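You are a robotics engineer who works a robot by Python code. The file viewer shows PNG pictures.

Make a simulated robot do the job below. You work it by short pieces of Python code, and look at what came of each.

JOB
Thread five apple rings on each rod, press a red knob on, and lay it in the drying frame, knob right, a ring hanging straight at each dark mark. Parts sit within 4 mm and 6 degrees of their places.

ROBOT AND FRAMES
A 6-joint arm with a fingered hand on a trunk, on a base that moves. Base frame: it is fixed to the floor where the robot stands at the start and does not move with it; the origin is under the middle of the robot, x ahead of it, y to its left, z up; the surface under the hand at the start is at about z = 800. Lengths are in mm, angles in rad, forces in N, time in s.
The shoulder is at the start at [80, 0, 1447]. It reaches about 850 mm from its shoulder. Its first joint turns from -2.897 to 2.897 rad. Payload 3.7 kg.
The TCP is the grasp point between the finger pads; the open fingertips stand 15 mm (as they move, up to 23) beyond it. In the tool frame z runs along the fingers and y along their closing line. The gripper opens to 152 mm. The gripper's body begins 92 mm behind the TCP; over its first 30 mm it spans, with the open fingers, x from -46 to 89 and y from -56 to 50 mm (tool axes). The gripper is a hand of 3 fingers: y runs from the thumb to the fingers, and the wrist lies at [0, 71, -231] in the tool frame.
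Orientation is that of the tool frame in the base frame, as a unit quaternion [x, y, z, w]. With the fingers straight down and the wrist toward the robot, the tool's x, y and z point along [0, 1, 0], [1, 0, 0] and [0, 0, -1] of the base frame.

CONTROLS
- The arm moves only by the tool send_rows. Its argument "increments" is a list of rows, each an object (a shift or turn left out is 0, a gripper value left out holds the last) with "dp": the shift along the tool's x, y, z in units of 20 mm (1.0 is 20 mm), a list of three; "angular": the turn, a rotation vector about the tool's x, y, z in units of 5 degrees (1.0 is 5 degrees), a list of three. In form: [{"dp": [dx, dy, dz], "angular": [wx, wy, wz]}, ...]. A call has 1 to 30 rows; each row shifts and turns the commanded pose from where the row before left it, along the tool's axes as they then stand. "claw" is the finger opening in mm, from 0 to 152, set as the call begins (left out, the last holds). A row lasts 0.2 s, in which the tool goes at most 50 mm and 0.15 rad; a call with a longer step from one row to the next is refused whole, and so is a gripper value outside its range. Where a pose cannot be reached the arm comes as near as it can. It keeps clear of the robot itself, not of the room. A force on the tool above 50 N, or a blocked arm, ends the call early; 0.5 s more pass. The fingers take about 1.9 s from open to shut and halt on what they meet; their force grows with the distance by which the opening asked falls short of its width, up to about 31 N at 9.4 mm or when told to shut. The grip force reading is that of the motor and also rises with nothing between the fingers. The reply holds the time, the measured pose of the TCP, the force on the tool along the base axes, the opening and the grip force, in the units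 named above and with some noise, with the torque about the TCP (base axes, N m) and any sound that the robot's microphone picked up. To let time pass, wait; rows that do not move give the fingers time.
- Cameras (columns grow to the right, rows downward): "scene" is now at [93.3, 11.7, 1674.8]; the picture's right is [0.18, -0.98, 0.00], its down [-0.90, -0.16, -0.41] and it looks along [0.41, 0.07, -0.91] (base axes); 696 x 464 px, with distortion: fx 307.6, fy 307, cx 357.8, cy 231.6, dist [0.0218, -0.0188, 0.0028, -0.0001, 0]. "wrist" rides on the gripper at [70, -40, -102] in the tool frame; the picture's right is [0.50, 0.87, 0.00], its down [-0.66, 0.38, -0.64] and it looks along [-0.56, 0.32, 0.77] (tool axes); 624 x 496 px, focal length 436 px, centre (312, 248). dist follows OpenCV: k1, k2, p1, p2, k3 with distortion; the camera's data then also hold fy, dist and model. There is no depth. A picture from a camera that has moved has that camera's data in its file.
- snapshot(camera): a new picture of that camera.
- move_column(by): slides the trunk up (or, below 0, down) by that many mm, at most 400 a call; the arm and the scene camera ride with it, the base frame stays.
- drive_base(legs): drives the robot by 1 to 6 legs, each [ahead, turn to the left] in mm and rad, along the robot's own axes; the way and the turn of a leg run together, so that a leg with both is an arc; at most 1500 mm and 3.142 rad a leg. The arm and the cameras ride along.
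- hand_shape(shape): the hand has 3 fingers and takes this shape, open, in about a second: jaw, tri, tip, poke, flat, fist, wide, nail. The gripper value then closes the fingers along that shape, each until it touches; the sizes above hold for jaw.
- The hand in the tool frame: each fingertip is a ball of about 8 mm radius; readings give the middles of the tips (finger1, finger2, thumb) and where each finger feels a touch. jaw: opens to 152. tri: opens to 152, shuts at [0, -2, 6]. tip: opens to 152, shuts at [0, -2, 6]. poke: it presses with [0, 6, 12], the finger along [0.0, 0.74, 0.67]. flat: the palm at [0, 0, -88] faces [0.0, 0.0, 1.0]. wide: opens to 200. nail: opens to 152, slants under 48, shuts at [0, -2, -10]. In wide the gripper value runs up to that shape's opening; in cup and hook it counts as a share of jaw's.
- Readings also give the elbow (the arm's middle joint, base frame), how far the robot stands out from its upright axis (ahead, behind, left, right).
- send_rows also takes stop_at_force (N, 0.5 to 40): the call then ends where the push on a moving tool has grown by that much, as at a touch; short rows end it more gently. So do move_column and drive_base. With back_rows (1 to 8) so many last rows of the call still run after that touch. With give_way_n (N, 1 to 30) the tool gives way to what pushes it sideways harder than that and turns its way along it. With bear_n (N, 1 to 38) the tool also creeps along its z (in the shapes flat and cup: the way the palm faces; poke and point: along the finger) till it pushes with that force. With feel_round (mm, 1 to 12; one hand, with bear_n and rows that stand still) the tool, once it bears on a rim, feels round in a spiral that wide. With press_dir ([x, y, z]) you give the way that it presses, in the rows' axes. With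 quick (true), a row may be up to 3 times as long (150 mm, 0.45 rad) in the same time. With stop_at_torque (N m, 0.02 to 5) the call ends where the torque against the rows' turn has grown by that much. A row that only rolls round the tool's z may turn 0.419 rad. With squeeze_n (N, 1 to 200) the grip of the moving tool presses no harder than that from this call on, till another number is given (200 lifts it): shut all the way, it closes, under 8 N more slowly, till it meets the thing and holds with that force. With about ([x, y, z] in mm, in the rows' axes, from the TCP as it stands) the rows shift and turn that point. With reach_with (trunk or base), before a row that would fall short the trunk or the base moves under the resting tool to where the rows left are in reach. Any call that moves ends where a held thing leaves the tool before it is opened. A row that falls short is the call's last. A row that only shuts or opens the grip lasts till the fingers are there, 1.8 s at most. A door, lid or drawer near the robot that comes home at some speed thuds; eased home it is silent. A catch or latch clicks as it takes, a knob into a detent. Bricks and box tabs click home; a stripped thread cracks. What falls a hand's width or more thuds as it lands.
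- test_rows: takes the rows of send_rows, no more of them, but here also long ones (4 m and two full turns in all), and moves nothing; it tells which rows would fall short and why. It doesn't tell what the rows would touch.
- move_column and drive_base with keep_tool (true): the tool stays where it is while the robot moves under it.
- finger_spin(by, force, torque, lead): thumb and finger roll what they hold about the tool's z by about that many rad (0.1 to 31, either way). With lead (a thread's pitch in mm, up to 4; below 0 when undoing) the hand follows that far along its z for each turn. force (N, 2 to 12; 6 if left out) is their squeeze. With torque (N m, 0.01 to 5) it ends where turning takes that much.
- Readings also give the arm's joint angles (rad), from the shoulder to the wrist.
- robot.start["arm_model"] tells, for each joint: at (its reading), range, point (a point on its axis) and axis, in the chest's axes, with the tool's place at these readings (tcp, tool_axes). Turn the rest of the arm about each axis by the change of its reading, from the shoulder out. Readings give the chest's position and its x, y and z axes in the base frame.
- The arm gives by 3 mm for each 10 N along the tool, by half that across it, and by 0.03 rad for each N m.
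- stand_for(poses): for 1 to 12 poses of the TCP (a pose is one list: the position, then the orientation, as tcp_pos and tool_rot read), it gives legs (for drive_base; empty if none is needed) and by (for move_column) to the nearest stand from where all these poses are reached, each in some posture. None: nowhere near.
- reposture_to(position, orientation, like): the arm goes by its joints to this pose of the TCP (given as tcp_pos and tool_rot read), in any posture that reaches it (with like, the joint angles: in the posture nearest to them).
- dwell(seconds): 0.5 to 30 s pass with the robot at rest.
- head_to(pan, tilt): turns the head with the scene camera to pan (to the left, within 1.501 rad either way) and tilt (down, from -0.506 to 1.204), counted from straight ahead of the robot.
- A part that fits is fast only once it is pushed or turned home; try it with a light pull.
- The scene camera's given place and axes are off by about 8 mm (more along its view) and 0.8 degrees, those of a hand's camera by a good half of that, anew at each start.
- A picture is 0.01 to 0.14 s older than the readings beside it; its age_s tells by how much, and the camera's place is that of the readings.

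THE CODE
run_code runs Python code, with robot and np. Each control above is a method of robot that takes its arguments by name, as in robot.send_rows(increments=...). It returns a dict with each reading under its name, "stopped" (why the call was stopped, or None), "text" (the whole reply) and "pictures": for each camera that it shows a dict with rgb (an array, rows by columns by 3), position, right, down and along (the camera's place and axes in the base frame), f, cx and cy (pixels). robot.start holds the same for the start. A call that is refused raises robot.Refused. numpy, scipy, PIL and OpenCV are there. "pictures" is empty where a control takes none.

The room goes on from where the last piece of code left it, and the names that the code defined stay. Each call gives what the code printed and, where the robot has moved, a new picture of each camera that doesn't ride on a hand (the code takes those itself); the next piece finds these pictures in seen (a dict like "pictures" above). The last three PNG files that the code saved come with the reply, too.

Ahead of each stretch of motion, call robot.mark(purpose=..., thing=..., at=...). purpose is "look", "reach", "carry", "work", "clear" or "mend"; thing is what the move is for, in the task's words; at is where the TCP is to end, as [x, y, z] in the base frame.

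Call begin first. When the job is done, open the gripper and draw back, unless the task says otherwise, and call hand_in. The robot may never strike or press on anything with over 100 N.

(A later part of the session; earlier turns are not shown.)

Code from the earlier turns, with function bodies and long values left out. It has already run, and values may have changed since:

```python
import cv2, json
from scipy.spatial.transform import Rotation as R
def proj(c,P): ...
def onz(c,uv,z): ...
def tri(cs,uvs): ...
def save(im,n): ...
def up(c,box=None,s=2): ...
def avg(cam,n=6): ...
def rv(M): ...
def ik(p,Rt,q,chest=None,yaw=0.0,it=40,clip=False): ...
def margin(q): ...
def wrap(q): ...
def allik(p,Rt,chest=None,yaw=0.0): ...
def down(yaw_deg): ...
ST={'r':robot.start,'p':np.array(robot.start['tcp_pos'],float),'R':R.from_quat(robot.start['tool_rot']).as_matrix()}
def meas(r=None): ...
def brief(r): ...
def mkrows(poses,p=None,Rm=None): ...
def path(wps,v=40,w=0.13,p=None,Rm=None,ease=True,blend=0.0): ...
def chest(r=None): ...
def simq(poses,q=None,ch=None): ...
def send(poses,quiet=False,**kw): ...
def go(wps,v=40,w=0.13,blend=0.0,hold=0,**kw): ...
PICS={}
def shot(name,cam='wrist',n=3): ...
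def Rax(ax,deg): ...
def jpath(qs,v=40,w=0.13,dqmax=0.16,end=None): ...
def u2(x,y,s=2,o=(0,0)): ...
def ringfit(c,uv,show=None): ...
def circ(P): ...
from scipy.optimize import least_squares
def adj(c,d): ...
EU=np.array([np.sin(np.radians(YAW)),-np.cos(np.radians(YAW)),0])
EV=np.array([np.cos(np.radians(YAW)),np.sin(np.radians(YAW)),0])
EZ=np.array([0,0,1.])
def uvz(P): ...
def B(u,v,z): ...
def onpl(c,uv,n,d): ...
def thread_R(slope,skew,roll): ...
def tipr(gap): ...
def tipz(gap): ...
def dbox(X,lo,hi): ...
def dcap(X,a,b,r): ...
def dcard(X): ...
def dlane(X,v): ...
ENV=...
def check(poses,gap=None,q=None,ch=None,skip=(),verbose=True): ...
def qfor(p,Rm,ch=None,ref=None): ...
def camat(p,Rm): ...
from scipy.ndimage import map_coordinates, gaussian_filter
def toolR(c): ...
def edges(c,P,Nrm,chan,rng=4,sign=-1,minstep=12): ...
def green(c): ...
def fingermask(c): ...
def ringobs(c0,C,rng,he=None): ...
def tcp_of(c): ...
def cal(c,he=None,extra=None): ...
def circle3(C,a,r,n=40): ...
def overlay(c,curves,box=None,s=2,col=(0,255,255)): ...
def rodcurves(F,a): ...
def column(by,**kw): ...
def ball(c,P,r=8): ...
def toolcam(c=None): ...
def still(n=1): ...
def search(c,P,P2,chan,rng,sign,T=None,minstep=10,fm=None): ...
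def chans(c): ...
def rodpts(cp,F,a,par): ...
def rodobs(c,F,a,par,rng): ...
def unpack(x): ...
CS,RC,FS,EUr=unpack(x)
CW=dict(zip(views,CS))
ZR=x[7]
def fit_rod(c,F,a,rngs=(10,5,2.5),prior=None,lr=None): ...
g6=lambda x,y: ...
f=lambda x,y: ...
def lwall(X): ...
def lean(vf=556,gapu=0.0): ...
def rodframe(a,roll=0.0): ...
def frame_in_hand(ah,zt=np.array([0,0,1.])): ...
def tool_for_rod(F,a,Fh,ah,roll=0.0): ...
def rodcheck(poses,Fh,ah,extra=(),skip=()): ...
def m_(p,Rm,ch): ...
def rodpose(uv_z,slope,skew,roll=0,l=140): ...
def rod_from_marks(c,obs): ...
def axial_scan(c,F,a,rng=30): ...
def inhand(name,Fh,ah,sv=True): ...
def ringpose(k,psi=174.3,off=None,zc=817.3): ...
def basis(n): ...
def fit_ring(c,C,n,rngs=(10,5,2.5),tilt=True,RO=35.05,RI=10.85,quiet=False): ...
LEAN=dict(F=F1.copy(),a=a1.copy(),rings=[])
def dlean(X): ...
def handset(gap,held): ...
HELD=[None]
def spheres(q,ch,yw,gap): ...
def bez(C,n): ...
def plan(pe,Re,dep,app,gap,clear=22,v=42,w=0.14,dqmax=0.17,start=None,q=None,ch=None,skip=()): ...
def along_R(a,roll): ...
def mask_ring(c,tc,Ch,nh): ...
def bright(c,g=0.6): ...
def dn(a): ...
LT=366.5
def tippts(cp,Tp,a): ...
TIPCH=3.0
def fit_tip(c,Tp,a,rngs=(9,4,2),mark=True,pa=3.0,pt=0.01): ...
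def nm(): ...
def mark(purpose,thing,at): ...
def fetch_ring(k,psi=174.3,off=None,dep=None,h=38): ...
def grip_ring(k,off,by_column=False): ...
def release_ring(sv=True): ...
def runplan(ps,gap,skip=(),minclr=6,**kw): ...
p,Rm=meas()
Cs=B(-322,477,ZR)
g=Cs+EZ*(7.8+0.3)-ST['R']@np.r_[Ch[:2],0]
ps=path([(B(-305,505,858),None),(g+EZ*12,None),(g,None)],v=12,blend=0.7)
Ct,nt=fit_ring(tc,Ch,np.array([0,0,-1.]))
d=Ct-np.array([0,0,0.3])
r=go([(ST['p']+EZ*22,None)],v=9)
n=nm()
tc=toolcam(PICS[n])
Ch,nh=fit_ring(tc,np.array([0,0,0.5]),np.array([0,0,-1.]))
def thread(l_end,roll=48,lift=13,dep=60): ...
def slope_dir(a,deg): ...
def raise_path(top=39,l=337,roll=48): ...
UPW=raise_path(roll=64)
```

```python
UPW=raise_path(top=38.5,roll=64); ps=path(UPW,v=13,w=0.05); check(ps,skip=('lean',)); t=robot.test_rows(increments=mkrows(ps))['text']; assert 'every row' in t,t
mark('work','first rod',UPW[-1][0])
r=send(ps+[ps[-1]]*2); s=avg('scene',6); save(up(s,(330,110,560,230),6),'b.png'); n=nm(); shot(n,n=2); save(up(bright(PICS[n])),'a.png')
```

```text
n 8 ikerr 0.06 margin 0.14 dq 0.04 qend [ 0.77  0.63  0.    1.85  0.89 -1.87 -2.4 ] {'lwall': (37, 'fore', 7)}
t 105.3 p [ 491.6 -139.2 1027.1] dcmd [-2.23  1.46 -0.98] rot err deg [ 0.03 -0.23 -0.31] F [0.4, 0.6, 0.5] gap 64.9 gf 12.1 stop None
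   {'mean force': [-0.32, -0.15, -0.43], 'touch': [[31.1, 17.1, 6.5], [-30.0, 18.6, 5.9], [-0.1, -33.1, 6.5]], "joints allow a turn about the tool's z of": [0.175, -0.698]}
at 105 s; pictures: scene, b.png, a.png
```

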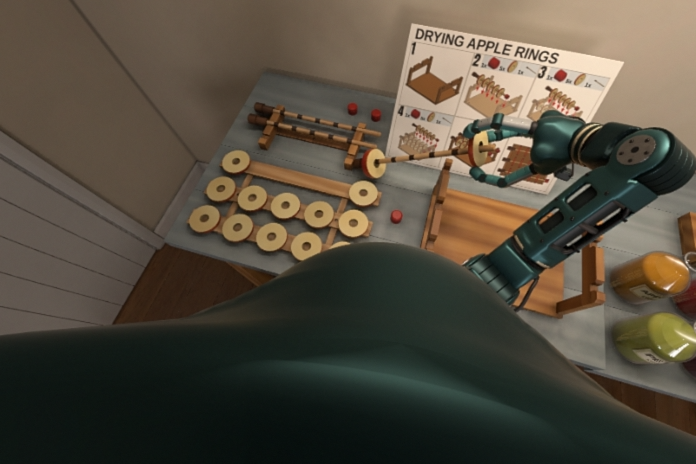

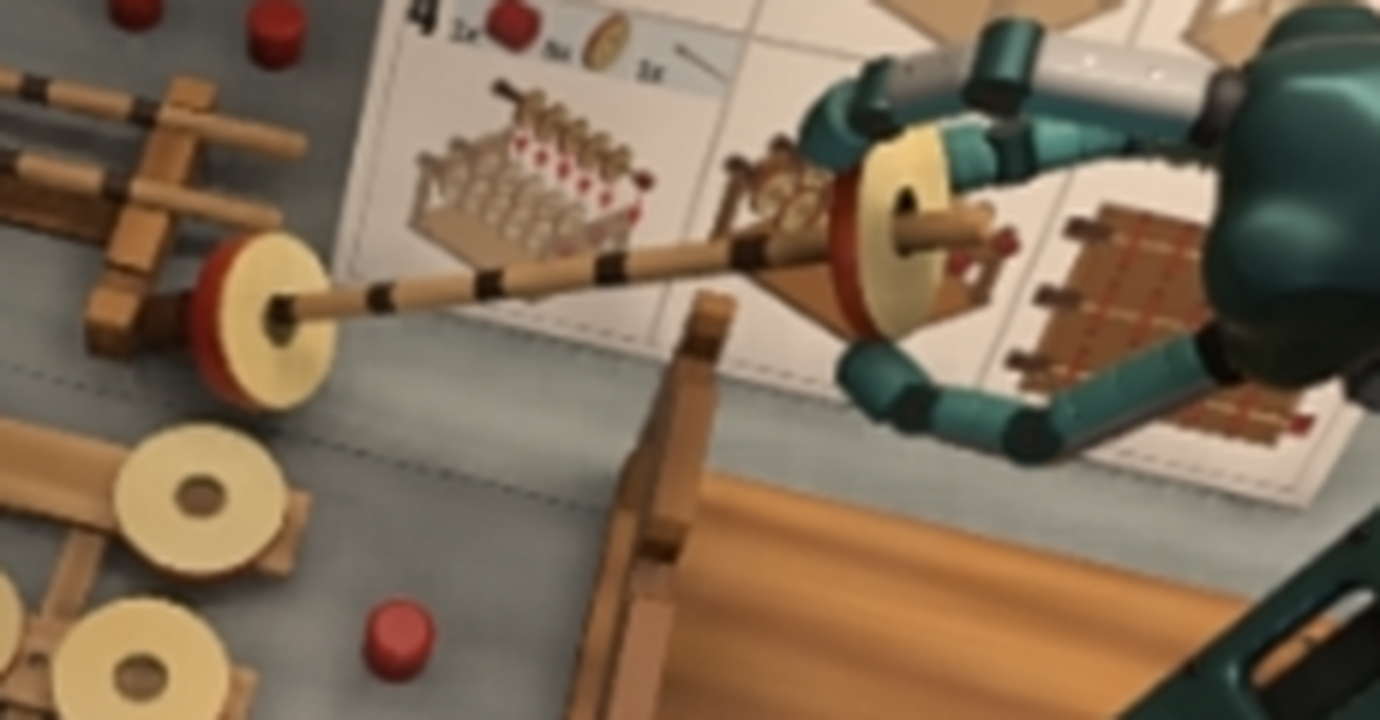

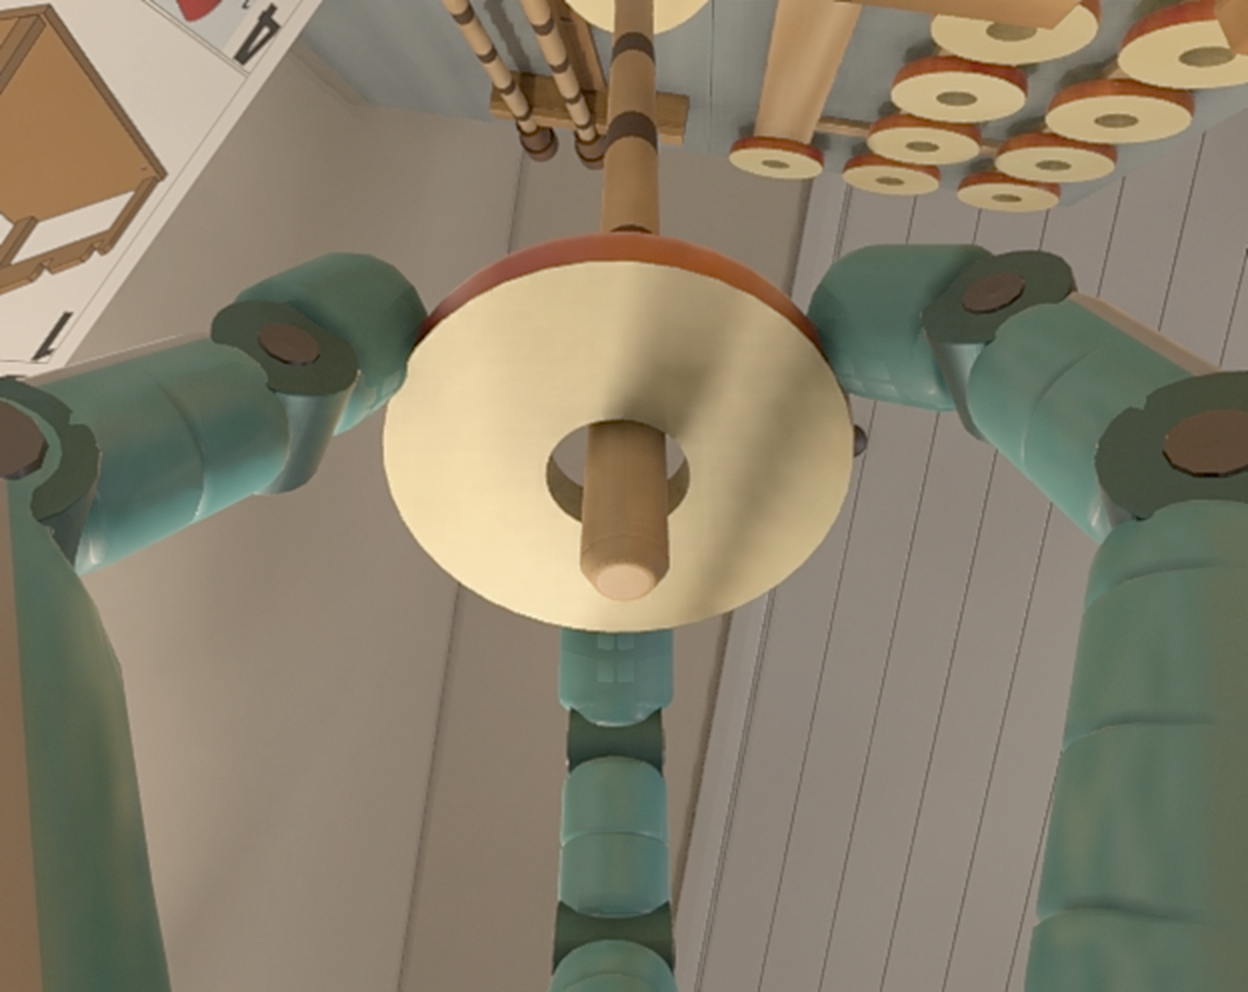

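```python
def lower_back(UPW,l=335):
    F,a=LEAN['F'],LEAN['a']
    return send(path(UPW[::-1][1:]+[(F+a*l+dn(a)*2.5,UPW[0][1])],v=13,w=0.05))
lower_back(UPW); LEAN['rings']=[61,72,268]
release_ring(); s=avg('scene',6); save(up(s,(330,110,560,230),6),'b.png')
```

```text
t 107.4 p [ 479.7 -179.7  962.6] dcmd [-2.57 -0.55  0.86] rot err deg [ 0.03 -0.19 -0.23] F [0.3, 0.4, -0.6] gap 64.9 gf 11.9 stop None
   {'touch': [[31.1, 16.5, 6.4], [-30.0, 17.9, 5.9], [0.5, -34.0, 5.5]], "joints allow a turn about the tool's z of": [0.524, -0.524]}
tip fit n [0, 12, 9] y [-0.66  3.57  1.44  0.55  0.11] sd [1.1  0.14 0.81 0.48 0.99] med 0.27
tip [156.2  488.93 976.65] [ 0.88 -0.19  0.44] moved [-0.74 -3.58 -1.38]
at 110 s; pictures: scene, a.png, b.png
```

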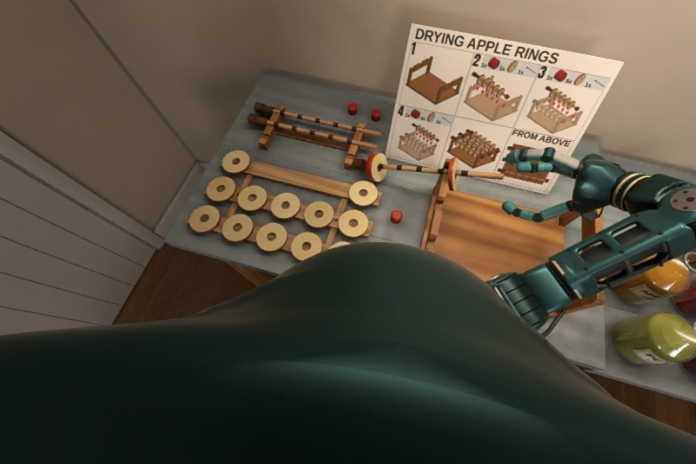

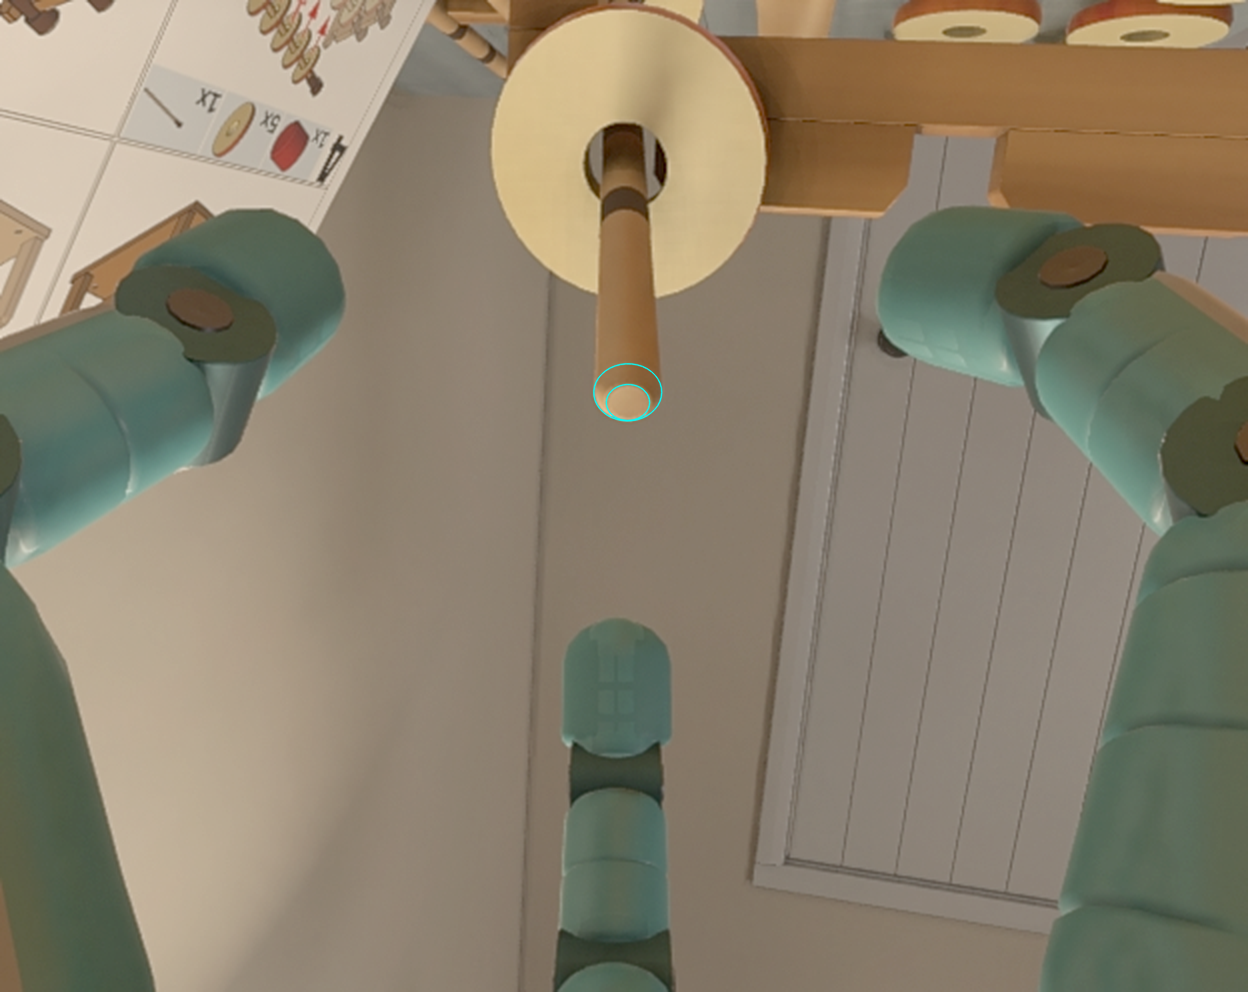

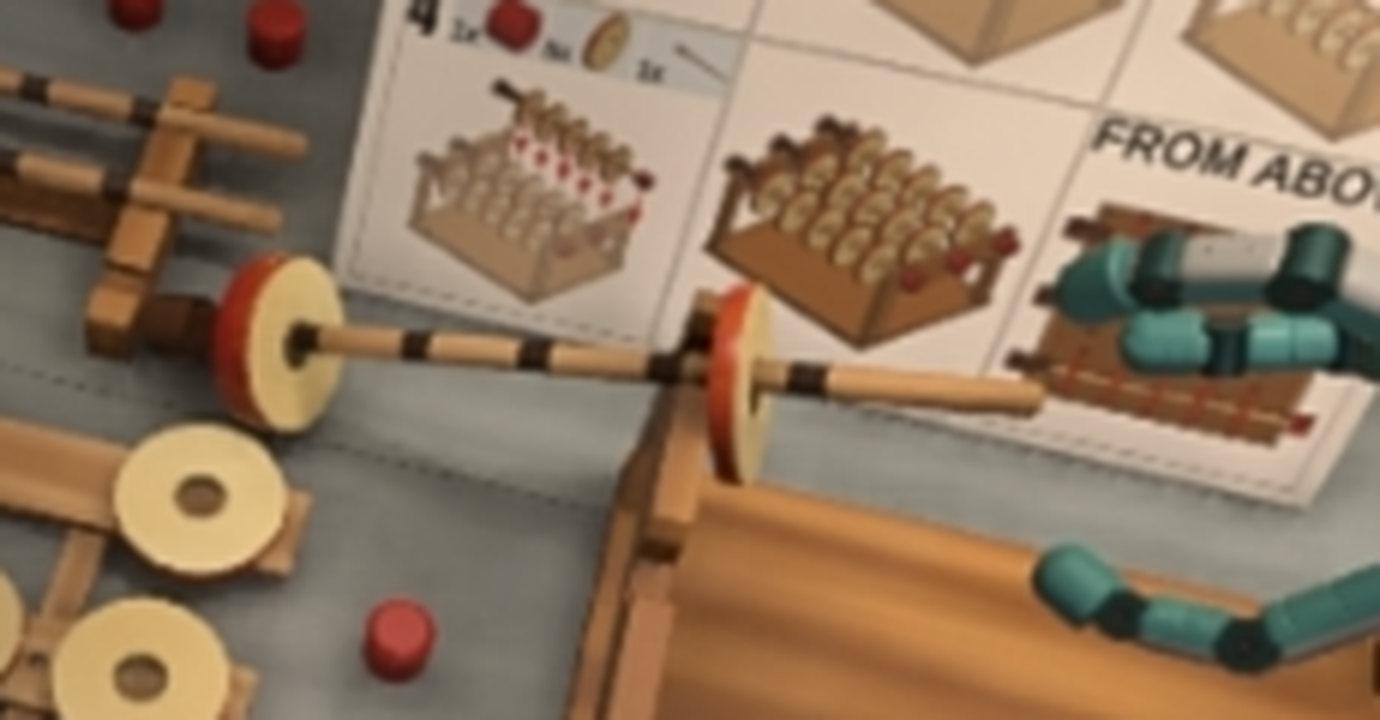

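```python
def sync(gain=0.35):
    p,Rm=meas(); ST['p']=ST['p']+gain*(p-ST['p']); ST['R']=cv2.Rodrigues(gain*0.8*rv(Rm@ST['R'].T))[0]@ST['R']
ST['p']=ST['p']+[-2.2,0.1,0.1]; ST['R']=R.from_rotvec(np.radians([0.04,-0.11,-0.24])).as_matrix()@ST['R']
def fetch_ring(k,psi=174.3,off=None,dep=None,h=38):
    off=-6*EV if off is None else off
    g,Rg=ringpose(k,psi,off); mark('reach','apple ring',g); HELD[0]=None
    dep=(LEAN['a']*25+EZ*45) if dep is None else dep
    ps=plan(g+EZ*h,Rg,dep,EZ*60,88); runplan(ps,88,claw=88,quiet=True); sync()
    return grip_ring(k,off)
def grip_ring(k,off):
    n=nm(); shot(n,n=2); tc=toolcam(PICS[n]); p,Rm=meas()
    Ct,nt=fit_ring(tc,Rm.T@(RC[k]-p),Rm.T@EZ,tilt=False,quiet=True); seen_=p+Rm@Ct
    print('ring seen',uvz(seen_),'off',uvz(seen_-RC[k])); assert np.linalg.norm(seen_-RC[k])<6
    d=Ct-(Rm.T@(-off)+[0,0,0.3])
    go([(ST['p']+ST['R']@d,None)],v=15,quiet=True)
    r=send(still(4),claw=54,squeeze_n=12); HELD[0]='ring'
    assert 61<r['finger_gap']<70 and r['grasp_force']>8 and all(t is not None for t in r.get('touch',[None])),'no grip'
    return r
def release_ring(sv=True):
    F,a=LEAN['F'],LEAN['a']; mark('clear','apple ring',F+a*(LT+20))
    send(still(1),claw=88,quiet=True); HELD[0]=None; sync()
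    go([(F+a*(LT+20)+dn(a)*1,None)],v=26,quiet=True); sync()
    n=nm(); shot(n,n=2); c=cal(PICS[n]); Tp,a_=fit_tip(c,F+a*LT,a,mark=False); print('tip',uvz(Tp),uvz(a_),'moved',uvz(Tp-F-a*LT))
    if sv: save(overlay(bright(c),[circle3(Tp-a_*TIPCH,a_,5.9),circle3(Tp,a_,3.7)]),'a.png')
    LEAN['F'],LEAN['a']=Tp-a_*LT,a_
fetch_ring((0,0)); thread(340,roll=62); LEAN['rings']=[61,72,268,279]; release_ring()
```

```text
n 19 ikerr 0.06 margin 0.1 dq 0.12 qend [-0.87  0.91  0.    0.9  -0.57 -1.4  -2.2 ] {'rack': (25, 'f0', 18), 'stand': (41, 'f2', 18), 'lwall': (21, 'fore', 5), 'rwall': (44, 'cam', 0), 'lean': (21, 'f0', 1)}
ring seen [-462.92  471.27  821.71] off [ 0.58  0.06 -0.21]
t 116.8 p [509.7 413.9 822.7] dcmd [ 0.   -0.12 -0.28] rot err deg [0.01 0.12 0.02] F [-2.3, -0.8, 0.5] gap 64.6 gf 12.0 stop None
   {'mean force': [-1.41, 0.12, 0.34], 'touch': [[30.9, 16.5, 5.7], [-30.5, 17.6, 6.2], [-0.1, -34.1, 5.9]], "joints allow a turn about the tool's z of": [0.349, -0.698]}
n 25 ikerr 0.04 margin 0.1 dq 0.09 qend [ 0.98  0.68  0.    1.51  0.96 -1.84 -2.52] {'table': (12, 'f2', 0), 'rack': (-9, 'f1', 0), 'stand': (30, 'f2', 3), 'rwall': (23, 'cam', 24), 'card': (25, 'f2', 13), 'lean': (21, 'ring', 22)}
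ring in hand [-0.27  0.24  0.38] [   0.15   -0.5  -100.  ]
t 123.9 p [ 479.1 -183.8  963.3] dcmd [ 1.24 -1.01  1.38] rot err deg [-0.02 -0.13  0.05] F [-0.1, -0.1, -0.7] gap 64.6 gf 11.5 stop None
   {'touch': [[29.4, 17.0, 5.7], [-31.3, 17.0, 6.1], [-0.1, -33.8, 5.4]], "joints allow a turn about the tool's z of": [0.349, -0.524]}
tip fit n [0, 10, 9] y [-1.28  0.04 -0.31 -0.06  0.1 ] sd [1.16 0.1  0.87 0.55 1.  ] med 0.26
tip [154.94 489.17 976.36] [ 0.88 -0.19  0.44] moved [-1.26  0.24 -0.29]
at 126 s; pictures: scene, a.png
```

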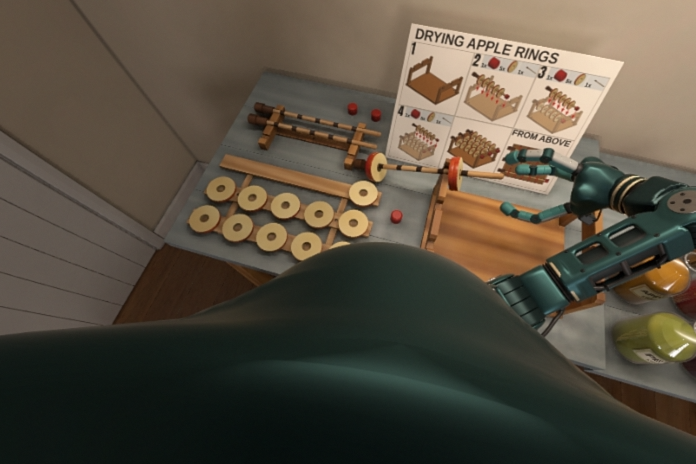

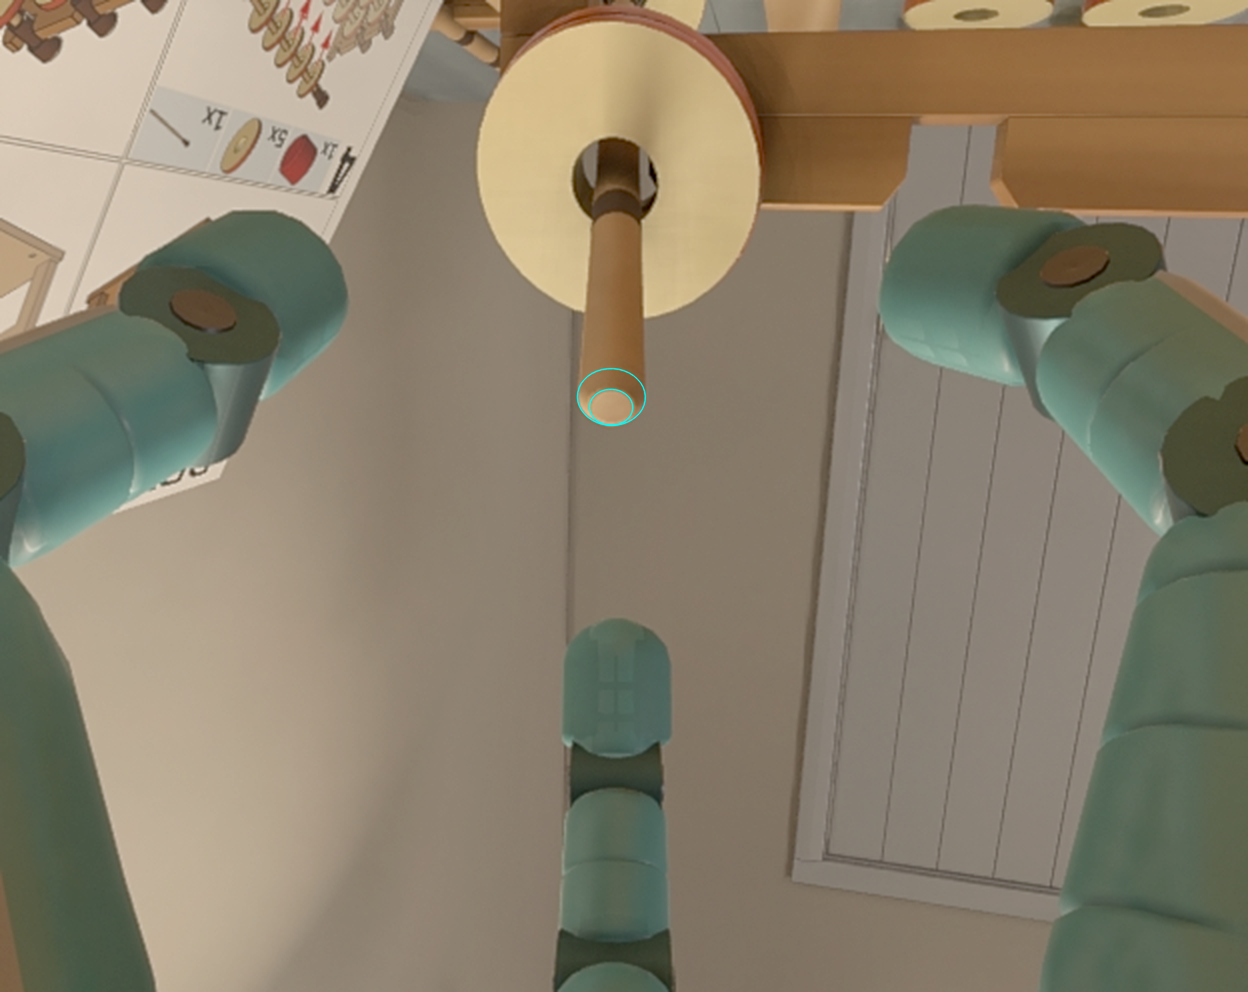

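```python
fetch_ring((1,0),off=-7*EV); thread(344,roll=62); LEAN['rings']=[61,72,268,279,290]; release_ring()
W0c,W2c=CW['W0'],CW['W2']
print('back bottom',uvz(tri([W0c,W2c],[u2(1052,729),u2(740,458)])[0]))
for u_ in (-93,):
    print('rear edge',uvz(onpl(W0c,[u2(900,810)],EU,u_)),uvz(onpl(W2c,[u2(733,590)],EU,u_)))
print('front edge',uvz(onpl(W2c,[u2(442,549),u2(760,628),u2(1120,722)],EU,-95.4)))
print('knobs',uvz(onz(W2c,[u2(694,245),u2(680,389)],822.5)))
save(up(bright(PICS['W2'],0.8),(290,80,420,330),5),'b.png')
```

```text
n 20 ikerr 0.04 margin 0.09 dq 0.12 qend [-1.01  0.75  0.    1.24 -0.61 -1.62 -2.18] {'rack': (25, 'f0', 19), 'lwall': (22, 'fore', 6), 'rwall': (42, 'cam', 0), 'lean': (22, 'f0', 1)}
ring seen [-463.08  385.74  822.15] off [0.68 0.6  0.24]
t 133.5 p [423.7 425.5 825.1] dcmd [-0.45  0.9   2.25] rot err deg [ 0.15  0.1  -0.14] F [0.2, 0.2, -0.2] gap 65.5 gf 11.7 stop None
   {'mean force': [-0.12, 0.14, 0.04], 'touch': [[29.6, 17.2, 6.3], [-30.2, 18.4, 6.0], [-0.1, -33.7, 6.7]], "joints allow a turn about the tool's z of": [0.873, -0.873]}
n 25 ikerr 0.02 margin 0.1 dq 0.11 qend [ 0.97  0.67  0.    1.51  0.95 -1.84 -2.52] {'table': (12, 'f1', 0), 'rack': (-10, 'f1', 0), 'lwall': (22, 'fore', 16), 'rwall': (24, 'cam', 24), 'lean': (23, 'ring', 22)}
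ring in hand [-0.29  0.12  1.25] [   0.19    0.19 -100.  ]
t 140.2 p [ 477.7 -185.9  962.9] dcmd [ 0.68 -0.98 -0.54] rot err deg [-0.09  0.22  0.16] F [0.3, -0.7, 0.9] gap 65.5 gf 12.1 stop None
   {'touch': [[29.9, 16.8, 6.8], [-30.4, 17.9, 5.9], [0.8, -34.9, 5.5]], "joints allow a turn about the tool's z of": [0.349, -0.524]}
tip fit n [0, 8, 9] y [ 0.31  0.43 -0.1  -0.04  0.08] sd [1.24 0.11 0.92 0.69 1.  ] med 0.27
tip [155.07 488.71 976.6 ] [ 0.88 -0.19  0.44] moved [ 0.13 -0.46  0.24]
back bottom [-95.41 796.34 800.54]
rear edge [[-93.   677.24 877.77]] [[-93.   698.31 905.31]]
front edge [[ -95.4   604.79  800.35]
 [ -95.4   685.37  936.55]
 [ -95.4   750.97 1052.77]]
knobs [[-228.55  736.41  822.5 ]
 [-157.9   730.85  822.5 ]]
at 143 s; pictures: scene, a.png, b.png
```

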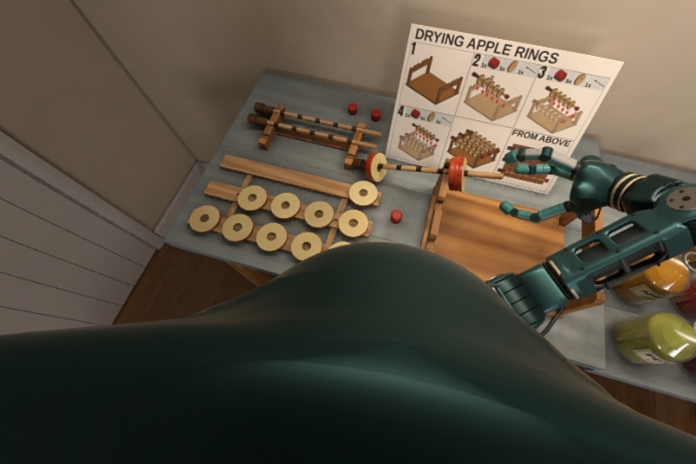

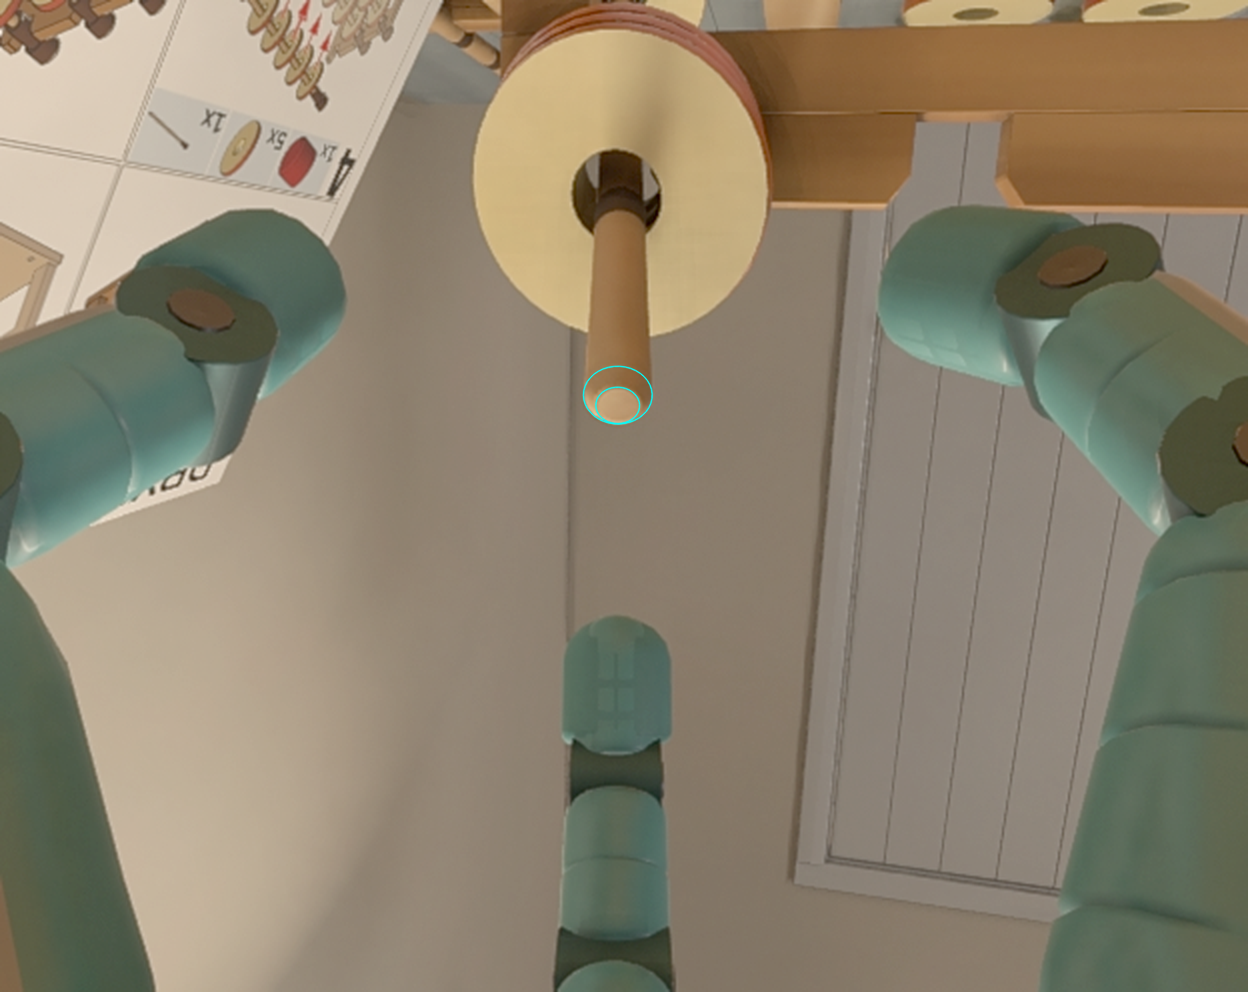

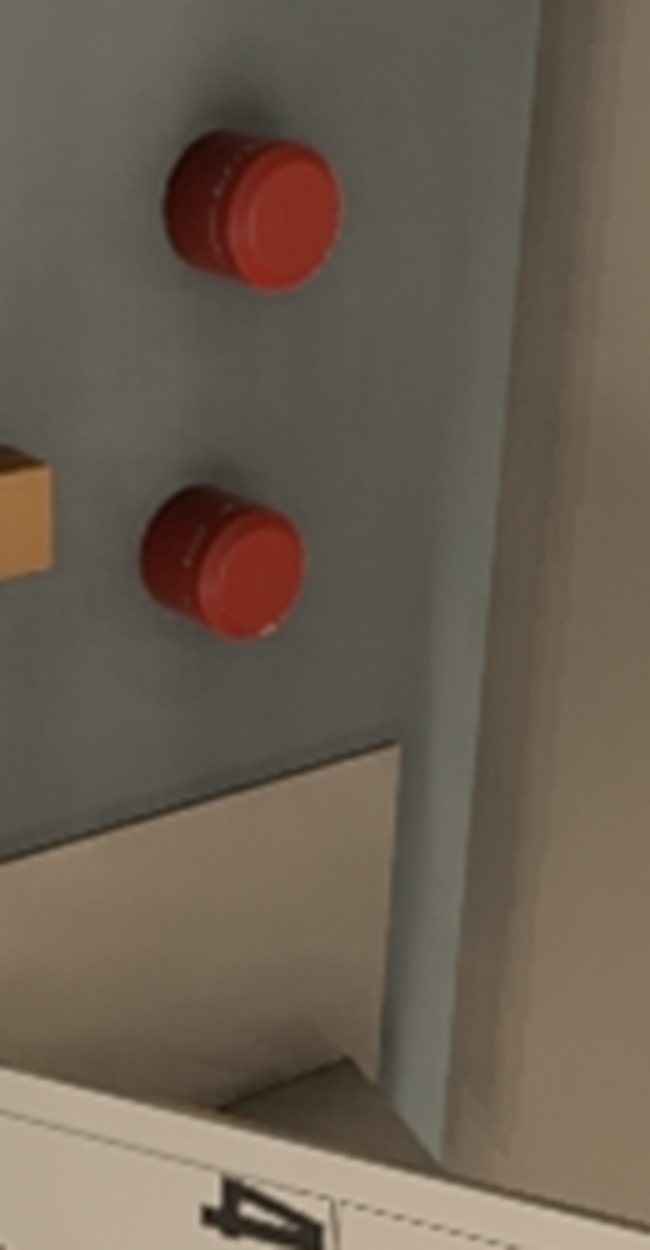

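```python
def dcard(X):
    t=0.525; n=np.array([0,-np.cos(t),np.sin(t)]); e=np.array([0,np.sin(t),np.cos(t)]); Y=X-[0,604.8,800.3]
    d=dbox(np.stack([X[:,0],Y@e,Y@n],1),(-95.5,0,-5),(330,300,0))
    return np.minimum(np.minimum(d,dbox(X,(-95.5,605,795),(330,797,803))),dbox(X,(-10,680,795),(250,797,900)))
ENV['card']=dcard
ENV['backwall']=lambda X:dbox(X,(-900,880,0),(1500,1100,2500))
KN={'near':B(-26.5,434,800),'mid':B(-157.9,730.9,800),'far':B(-228.5,736.4,800)}; KNOBS=list(KN.values())
def knob_grip(k,psi,tv,tu):
    Rg=R.from_rotvec(np.radians(tv)*EU+np.radians(tu)*EV*-1).as_matrix()@down(psi)   # tv: lean to robot, tu: lean to the left
    return KN[k]+EZ*12.3-Rg[:,2]*6,Rg
print(uvz(knob_grip('far',174,15,0)[1][:,2]),uvz(knob_grip('far',174,0,10)[1][:,2]))
c,yw=chest(); HELD[0]=None
for k in ('far','mid'):
  for cz in (1244,1180):
    ch=np.array([c[0],c[1],cz])
    for tv,tu in ((10,0),(14,0),(17,0),(12,6),(14,6)):
        row=[]
        for psi in (160,170,180):
            g,Rg=knob_grip(k,psi,tv,tu); q=qfor(g,Rg,ch)
            if q is None: row.append('--'); continue
            _,X,rr=spheres(q,ch,yw,48); row.append((round(margin(q),2),round(q[3],2),round((dcard(X)-rr).min())))
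        print(k,cz,tv,tu,[tuple(map(float,r)) if r!='--' else r for r in row])
```

```text
[-0.    0.26 -0.97] [ 0.17  0.   -0.98]
far 1244 10 0 ['--', '--', '--']
far 1244 14 0 ['--', '--', '--']
far 1244 17 0 ['--', '--', '--']
far 1244 12 6 ['--', '--', '--']
far 1244 14 6 ['--', '--', '--']
far 1180 10 0 ['--', '--', (0.3, 0.34, 68.0)]
far 1180 14 0 [(0.35, 0.39, 42.0), (0.53, 0.56, 52.0), (0.27, 0.64, 63.0)]
far 1180 17 0 [(0.56, 0.59, 39.0), (0.54, 0.7, 48.0), (0.27, 0.76, 59.0)]
far 1180 12 6 ['--', '--', '--']
far 1180 14 6 ['--', '--', (0.37, 0.45, 71.0)]
mid 1244 10 0 [(0.22, 0.26, 9.0), (0.43, 0.49, 10.0), (0.12, 0.56, 12.0)]
mid 1244 14 0 [(0.58, 0.61, 9.0), (0.43, 0.69, 8.0), (0.13, 0.73, 9.0)]
mid 1244 17 0 [(0.69, 0.72, 5.0), (0.44, 0.79, 8.0), (0.14, 0.82, 8.0)]
mid 1244 12 6 ['--', (0.4, 0.43, 19.0), (0.22, 0.54, 23.0)]
mid 1244 14 6 [(0.37, 0.4, 5.0), (0.53, 0.56, 15.0), (0.22, 0.64, 22.0)]
mid 1180 10 0 [(0.53, 0.74, 9.0), (0.29, 0.81, 10.0), (0.05, 0.84, 12.0)]
mid 1180 14 0 [(0.54, 0.88, 9.0), (0.3, 0.93, 8.0), (0.06, 0.96, 9.0)]
mid 1180 17 0 [(0.55, 0.96, 5.0), (0.32, 1.01, 8.0), (0.07, 1.04, 8.0)]
mid 1180 12 6 [(0.58, 0.71, 9.0), (0.34, 0.79, 19.0), (0.09, 0.84, 23.0)]
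mid 1180 14 6 [(0.58, 0.79, 5.0), (0.34, 0.86, 15.0), (0.09, 0.9, 22.0)]
at 143 s; pictures: none, as the robot has not moved
```

```python
g,Rg=knob_grip('mid',170,12,6); pre=g-Rg[:,2]*32
via=pre+B(-55,-38,22)
print(qfor(via,Rg),qfor(pre,Rg))
ps=plan(via,Rg,LEAN['a']*25+EZ*45,B(-25,-50,15),50,clear=24)
ps2=path([(pre+B(-25,-6,8),Rg),(pre,Rg)],v=16,p=via,Rm=Rg,blend=0.5)
sq=check(ps+ps2,gap=50); check([(pre,Rg),(g,Rg)],gap=50,q=sq[-1,:7])
print(np.array([uvz(p) for p,_ in ps+ps2]).round())
print(robot.test_rows(increments=mkrows(ps+ps2+[(g,Rg)]))['text'])
```

```text
[-0.36  0.86  0.    0.95 -0.54 -1.06 -2.57] [-0.24  0.93  0.    0.73 -0.51 -0.87 -2.6 ]
n 22 ikerr 0.05 margin 0.1 dq 0.16 qend [-0.24  0.93  0.    0.73 -0.51 -0.87 -2.6 ] {'table': (28, 'f1', 21), 'stand': (17, 'f1', 17), 'lwall': (26, 'fore', 6), 'rwall': (43, 'cam', 0), 'card': (-2, 'cam', 21), 'lean': (22, 'f0', 0), 'knobs': (22, 'f0', 20)}
n 2 ikerr 0.05 margin 0.39 dq 0.31 qend [-0.23  1.02  0.    0.42 -0.62 -0.68 -2.44] {'table': (-3, 'f1', 1), 'stand': (11, 'f1', 1), 'card': (-2, 'cam', 0), 'knobs': (9, 'f1', 1)}
[[ 171.  486. 1003.]
 [ 148.  494. 1026.]
 [ 117.  507. 1039.]
 [  82.  525. 1046.]
 [  47.  544. 1048.]
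 [  13.  564. 1047.]
 [ -21.  584. 1042.]
 [ -54.  604. 1032.]
 [ -87.  622. 1019.]
 [-118.  638. 1000.]
 [-147.  651.  977.]
 [-174.  661.  950.]
 [-195.  667.  923.]
 [-211.  672.  899.]
 [-219.  679.  877.]
 [-217.  685.  871.]
 [-212.  690.  869.]
 [-203.  700.  865.]
 [-193.  710.  860.]
 [-182.  718.  856.]
 [-169.  721.  851.]
 [-162.  723.  849.]]
every row is in reach
fingertips at the last pose, as now bent (base frame): [[709.0, 45.0, 811.0], [726.0, 133.0, 803.0], [793.0, 76.0, 824.0]]
at 143 s; pictures: scene
```

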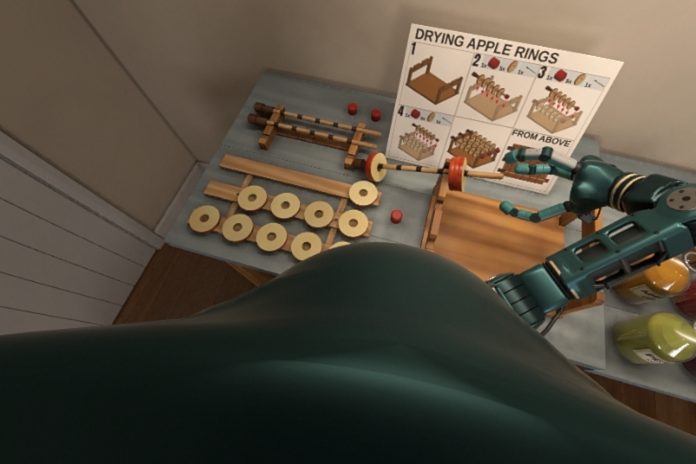

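```python
for k in ('mid','far'):
  for cz in (1170,1130,1090):
    ch=np.array([c[0],c[1],cz])
    for tv,tu in (((4,0),(4,5),(7,4),(7,8)) if k=='mid' else ((8,-3),(10,-3),(10,0),(12,0))):
        row=[]
        for psi in (160,168,176,184):
            g,Rg=knob_grip(k,psi,tv,tu); q=qfor(g,Rg,ch); q2=qfor(g-Rg[:,2]*28,Rg,ch)
            if q is None or q2 is None: row.append('--'); continue
            _,X,rr=spheres(q2,ch,yw,48); row.append((round(min(margin(q),margin(q2)),2),round(q[3],2),round((dcard(X)-rr).min())))
        print(k,cz,tv,tu,[tuple(map(float,r)) if r!='--' else r for r in row])
```

```text
mid 1170 4 0 [(0.35, 0.39, 9.0), (0.3, 0.52, 8.0), (0.12, 0.58, 9.0), (-0.06, 0.61, 11.0)]
mid 1170 4 5 ['--', (0.2, 0.24, 18.0), (0.15, 0.44, 19.0), (-0.03, 0.5, 20.0)]
mid 1170 7 4 [(0.49, 0.53, 2.0), (0.31, 0.63, 11.0), (0.13, 0.68, 16.0), (-0.04, 0.71, 16.0)]
mid 1170 7 8 [(0.3, 0.34, 0.0), (0.35, 0.51, 10.0), (0.16, 0.59, 19.0), (-0.02, 0.64, 21.0)]
mid 1130 4 0 [(0.43, 0.58, 9.0), (0.26, 0.66, 8.0), (0.1, 0.7, 9.0), (-0.07, 0.72, 11.0)]
mid 1130 4 5 [(0.38, 0.41, 9.0), (0.29, 0.54, 18.0), (0.12, 0.61, 19.0), (-0.05, 0.64, 20.0)]
mid 1130 7 4 [(0.44, 0.67, 2.0), (0.27, 0.74, 11.0), (0.1, 0.78, 16.0), (-0.06, 0.81, 16.0)]
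mid 1130 7 8 [(0.47, 0.57, 0.0), (0.29, 0.66, 10.0), (0.12, 0.72, 19.0), (-0.05, 0.75, 21.0)]
mid 1090 4 0 [(0.39, 0.66, 9.0), (0.24, 0.72, 8.0), (0.08, 0.76, 9.0), (-0.07, 0.78, 11.0)]
mid 1090 4 5 [(0.42, 0.54, 9.0), (0.25, 0.63, 18.0), (0.09, 0.68, 19.0), (-0.07, 0.71, 20.0)]
mid 1090 7 4 [(0.39, 0.74, 2.0), (0.23, 0.8, 11.0), (0.08, 0.84, 16.0), (-0.08, 0.86, 16.0)]
mid 1090 7 8 [(0.41, 0.66, 0.0), (0.25, 0.74, 10.0), (0.09, 0.78, 19.0), (-0.07, 0.81, 21.0)]
far 1170 8 -3 ['--', '--', '--', (0.08, 0.39, 60.0)]
far 1170 10 -3 ['--', (0.37, 0.41, 39.0), (0.27, 0.52, 47.0), (0.08, 0.57, 57.0)]
far 1170 10 0 ['--', '--', (0.3, 0.39, 52.0), (0.1, 0.48, 62.0)]
far 1170 12 0 ['--', (0.42, 0.46, 41.0), (0.3, 0.56, 49.0), (0.1, 0.61, 59.0)]
far 1130 8 -3 ['--', (0.42, 0.45, 41.0), (0.24, 0.55, 51.0), (0.06, 0.59, 60.0)]
far 1130 10 -3 [(0.46, 0.49, 31.0), (0.41, 0.6, 39.0), (0.24, 0.67, 47.0), (0.06, 0.7, 57.0)]
far 1130 10 0 [(0.25, 0.29, 36.0), (0.44, 0.51, 43.0), (0.25, 0.59, 52.0), (0.07, 0.64, 62.0)]
far 1130 12 0 [(0.5, 0.53, 34.0), (0.43, 0.63, 41.0), (0.25, 0.7, 49.0), (0.07, 0.74, 59.0)]
far 1090 8 -3 [(0.41, 0.44, 33.0), (0.39, 0.57, 41.0), (0.22, 0.64, 51.0), (0.05, 0.68, 60.0)]
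far 1090 10 -3 [(0.55, 0.6, 31.0), (0.38, 0.69, 39.0), (0.21, 0.74, 47.0), (0.05, 0.77, 57.0)]
far 1090 10 0 [(0.47, 0.5, 36.0), (0.39, 0.61, 43.0), (0.22, 0.68, 52.0), (0.05, 0.72, 62.0)]
far 1090 12 0 [(0.55, 0.63, 34.0), (0.39, 0.72, 41.0), (0.22, 0.77, 49.0), (0.05, 0.81, 59.0)]
at 143 s; pictures: none, as the robot has not moved
```

```python
KP=[13.5,23.0,2.5]
t60=np.linspace(0,2*np.pi,72,endpoint=False)
def knobpts(Bm,n,kp):
    e1,e2=basis(n); D=np.cos(t60)[:,None]*e1+np.sin(t60)[:,None]*e2; Rk,H,ck=kp
    return np.vstack([Bm+Rk*D,Bm+n*(H-ck)+Rk*D,Bm+n*H+(Rk-ck)*D])
def redch(c):
    ch=chans(c)
    if 'red' not in ch:
        im=c['rgb'].astype(float); ch['red']=gaussian_filter(200*(im[...,0]-im[...,1])/(im[...,0]+im[...,1]+25),0.7)
    return ch['red']
def knob_obs(c,Bm,n,kp,rng):
    uv=proj(c,knobpts(Bm,n,kp)); h=cv2.convexHull(uv.astype(np.float32))[:,0].astype(float); h=np.vstack([h,h[:1]])
    S=np.r_[0,np.cumsum(np.linalg.norm(np.diff(h,axis=0),axis=1))]; s=np.linspace(0,S[-1],70,endpoint=False)
    i=np.searchsorted(S,s,side='right')-1; t=h[i+1]-h[i]; t/=np.linalg.norm(t,axis=1,keepdims=True); P=h[i]+t*(s-S[i])[:,None]
    N=np.c_[t[:,1],-t[:,0]]; N*=np.sign(((P-P.mean(0))*N).sum(1))[:,None]
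    ss=np.arange(-rng,rng+.01,0.25); X=P[:,None]+ss[None,:,None]*N[:,None]; val=map_coordinates(redch(c),[X[...,1],X[...,0]],order=1,mode='nearest')
    g=-np.gradient(val,axis=1)*4; j=g.argmax(1); ob=P+ss[j][:,None]*N; ok=(j>1)&(j<len(ss)-2)&(g.max(1)>8)
    ok&=~c['ch']['fm'][np.clip(ob[:,1].astype(int),0,495),np.clip(ob[:,0].astype(int),0,623)]
    return ob[ok],N[ok]
def knob_res(c,Bm,n,kp,ob,N): return ((proj(c,knobpts(Bm,n,kp))@N.T).max(0)-(ob*N).sum(1))/0.5
pairs=[('W0','near'),('W1','near'),('W0','mid'),('W2','mid'),('W2','far')]; ks=['near','mid','far']
y=np.r_[KP,799.5,np.concatenate([KN[k][:2] for k in ks])]
for rng in (7,3,2):
    bm=lambda y,k:np.r_[y[4+2*ks.index(k):6+2*ks.index(k)],y[3]]
    O=[knob_obs(CW[v],bm(y,k),EZ,y[:3],rng) for v,k in pairs]
    y=least_squares(lambda y:np.r_[np.concatenate([knob_res(CW[v],bm(y,k),EZ,y[:3],*o) for (v,k),o in zip(pairs,O)]),(y[3]-799.5)/0.7],y,loss='soft_l1').x
    print([len(o[0]) for o in O],y[:4],[uvz(bm(y,k)) for k in ks])
KP=list(y[:3]); KN={k:bm(y,k) for k in ks}; KNOBS=list(KN.values())
def knobcurves(Bm,n): return [circle3(Bm,n,KP[0]),circle3(Bm+n*(KP[1]-KP[2]),n,KP[0]),circle3(Bm+n*KP[1],n,KP[0]-KP[2])]
save(overlay(bright(CW['W0'],0.8),knobcurves(KN['near'],EZ),(30,190,120,280),10),'a.png')
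```

```text
[70, 70, 69, 70, 70] [ 13.39  24.21   3.46 799.  ] [array([-25.57, 433.71, 799.  ]), array([-155.97,  733.82,  799.  ]), array([-226.97,  738.75,  799.  ])]
[70, 70, 68, 70, 70] [ 13.51  24.43   3.87 798.98] [array([-25.5 , 433.62, 798.98]), array([-155.93,  733.93,  798.98]), array([-226.93,  738.87,  798.98])]
[70, 70, 68, 70, 70] [ 13.5   24.04   3.47 799.08] [array([-25.57, 433.64, 799.08]), array([-155.97,  733.86,  799.08]), array([-226.97,  738.77,  799.08])]
at 143 s; pictures: a.png
```

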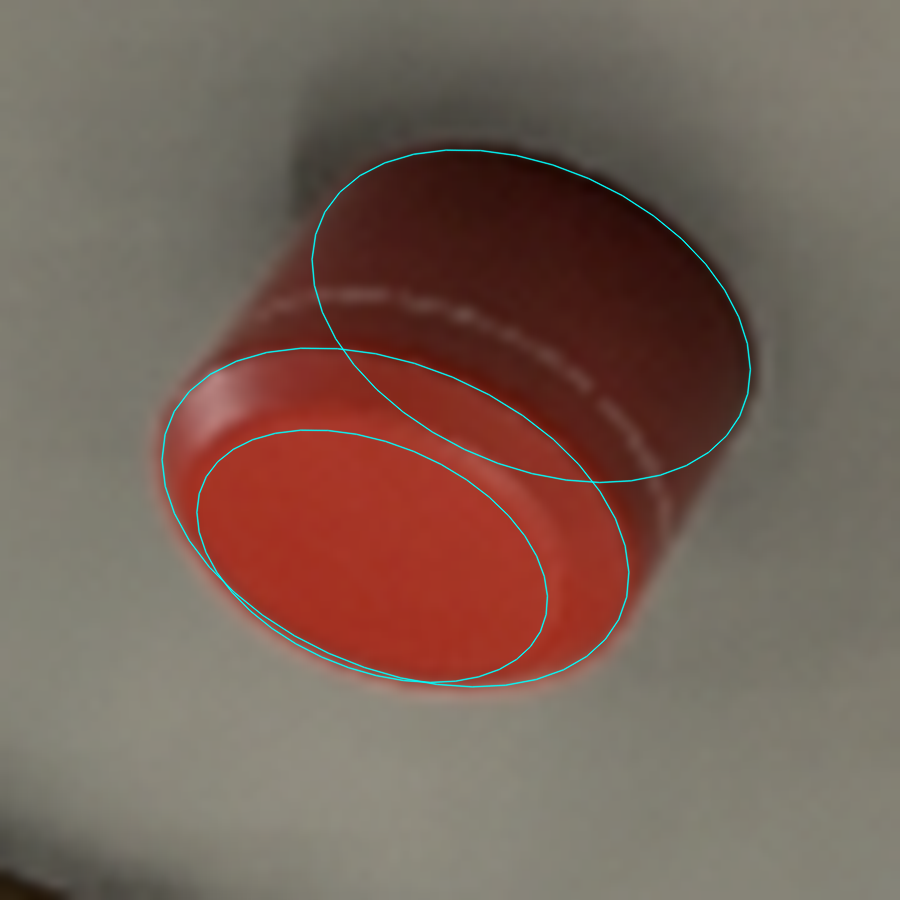

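```python
ZT=799.3; KP=[13.7,24.0,3.0]
def fit_knob(c,Bm,n,rngs=(10,4,2),tilt=True):
    redch(c); e1,e2=basis(n); y=np.zeros(5)
    def un(y):
        nn=n+(y[3]*e1+y[4]*e2)/12; nn/=np.linalg.norm(nn); return Bm+n*12+y[0]*e1+y[1]*e2+y[2]*n-nn*12,nn
    for rng in rngs:
        ob,N=knob_obs(c,*un(y),KP,rng)
        s=least_squares(lambda y:np.r_[knob_res(c,*un(y),KP,ob,N),y[:3]/6,y[3:]/(2 if tilt else 0.02)],y,loss='soft_l1'); y=s.x
    print('knob fit n',len(ob),'y',y,'sd',np.sqrt(np.diag(np.linalg.inv(s.jac.T@s.jac))),'med',np.median(np.abs(s.fun)).round(2)); return un(y)
g,Rg=knob_grip('mid',172,5.5,5.5); pre=g-Rg[:,2]*28; DZ=-94
via=pre+B(-58,-34,16); chL=chest()[0]+[0,0,DZ]
ps=plan(via-EZ*DZ,Rg,LEAN['a']*25+EZ*45,B(-25,-50,5),46,clear=24); sq=check(ps,gap=46)
check([(via+EZ*z,Rg) for z in (60,30,0)],gap=46,q=sq[-1,:7],ch=chL)
ps2=path([(pre+B(-26,-6,6),Rg),(pre,Rg)],v=16,p=via,Rm=Rg,blend=0.5); check(ps2+[(g,Rg)],gap=46,q=sq[-1,:7],ch=chL)
for z in (90,60,30): 
    _,X,rr=spheres(sq[-1,:7],chL+EZ*z,yw,46); print(z,(dcard(X)-rr).min())
```

```text
n 15 ikerr 0.05 margin 0.09 dq 0.16 qend [-0.32  1.09  0.    0.84 -0.41 -1.24 -2.72] {'rwall': (42, 'cam', 0), 'card': (22, 'f2', 10), 'lean': (21, 'f0', 0)}
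n 3 ikerr 0.01 margin 0.23 dq 0.06 qend [-0.32  1.09  0.    0.84 -0.41 -1.24 -2.72] {'table': (43, 'f1', 2), 'stand': (15, 'f1', 2), 'card': (35, 'cam', 1), 'knobs': (26, 'f2', 2)}
n 7 ikerr 0.05 margin 0.22 dq 0.11 qend [-0.2   1.14  0.    0.56 -0.37 -0.98 -2.74] {'table': (-1, 'f1', 6), 'stand': (14, 'f1', 0), 'card': (19, 'f0', 5), 'knobs': (7, 'f1', 6)}
90 43.31545012642981
60 37.514801311451244
30 35.067400416373786
at 143 s; pictures: none, as the robot has not moved
```

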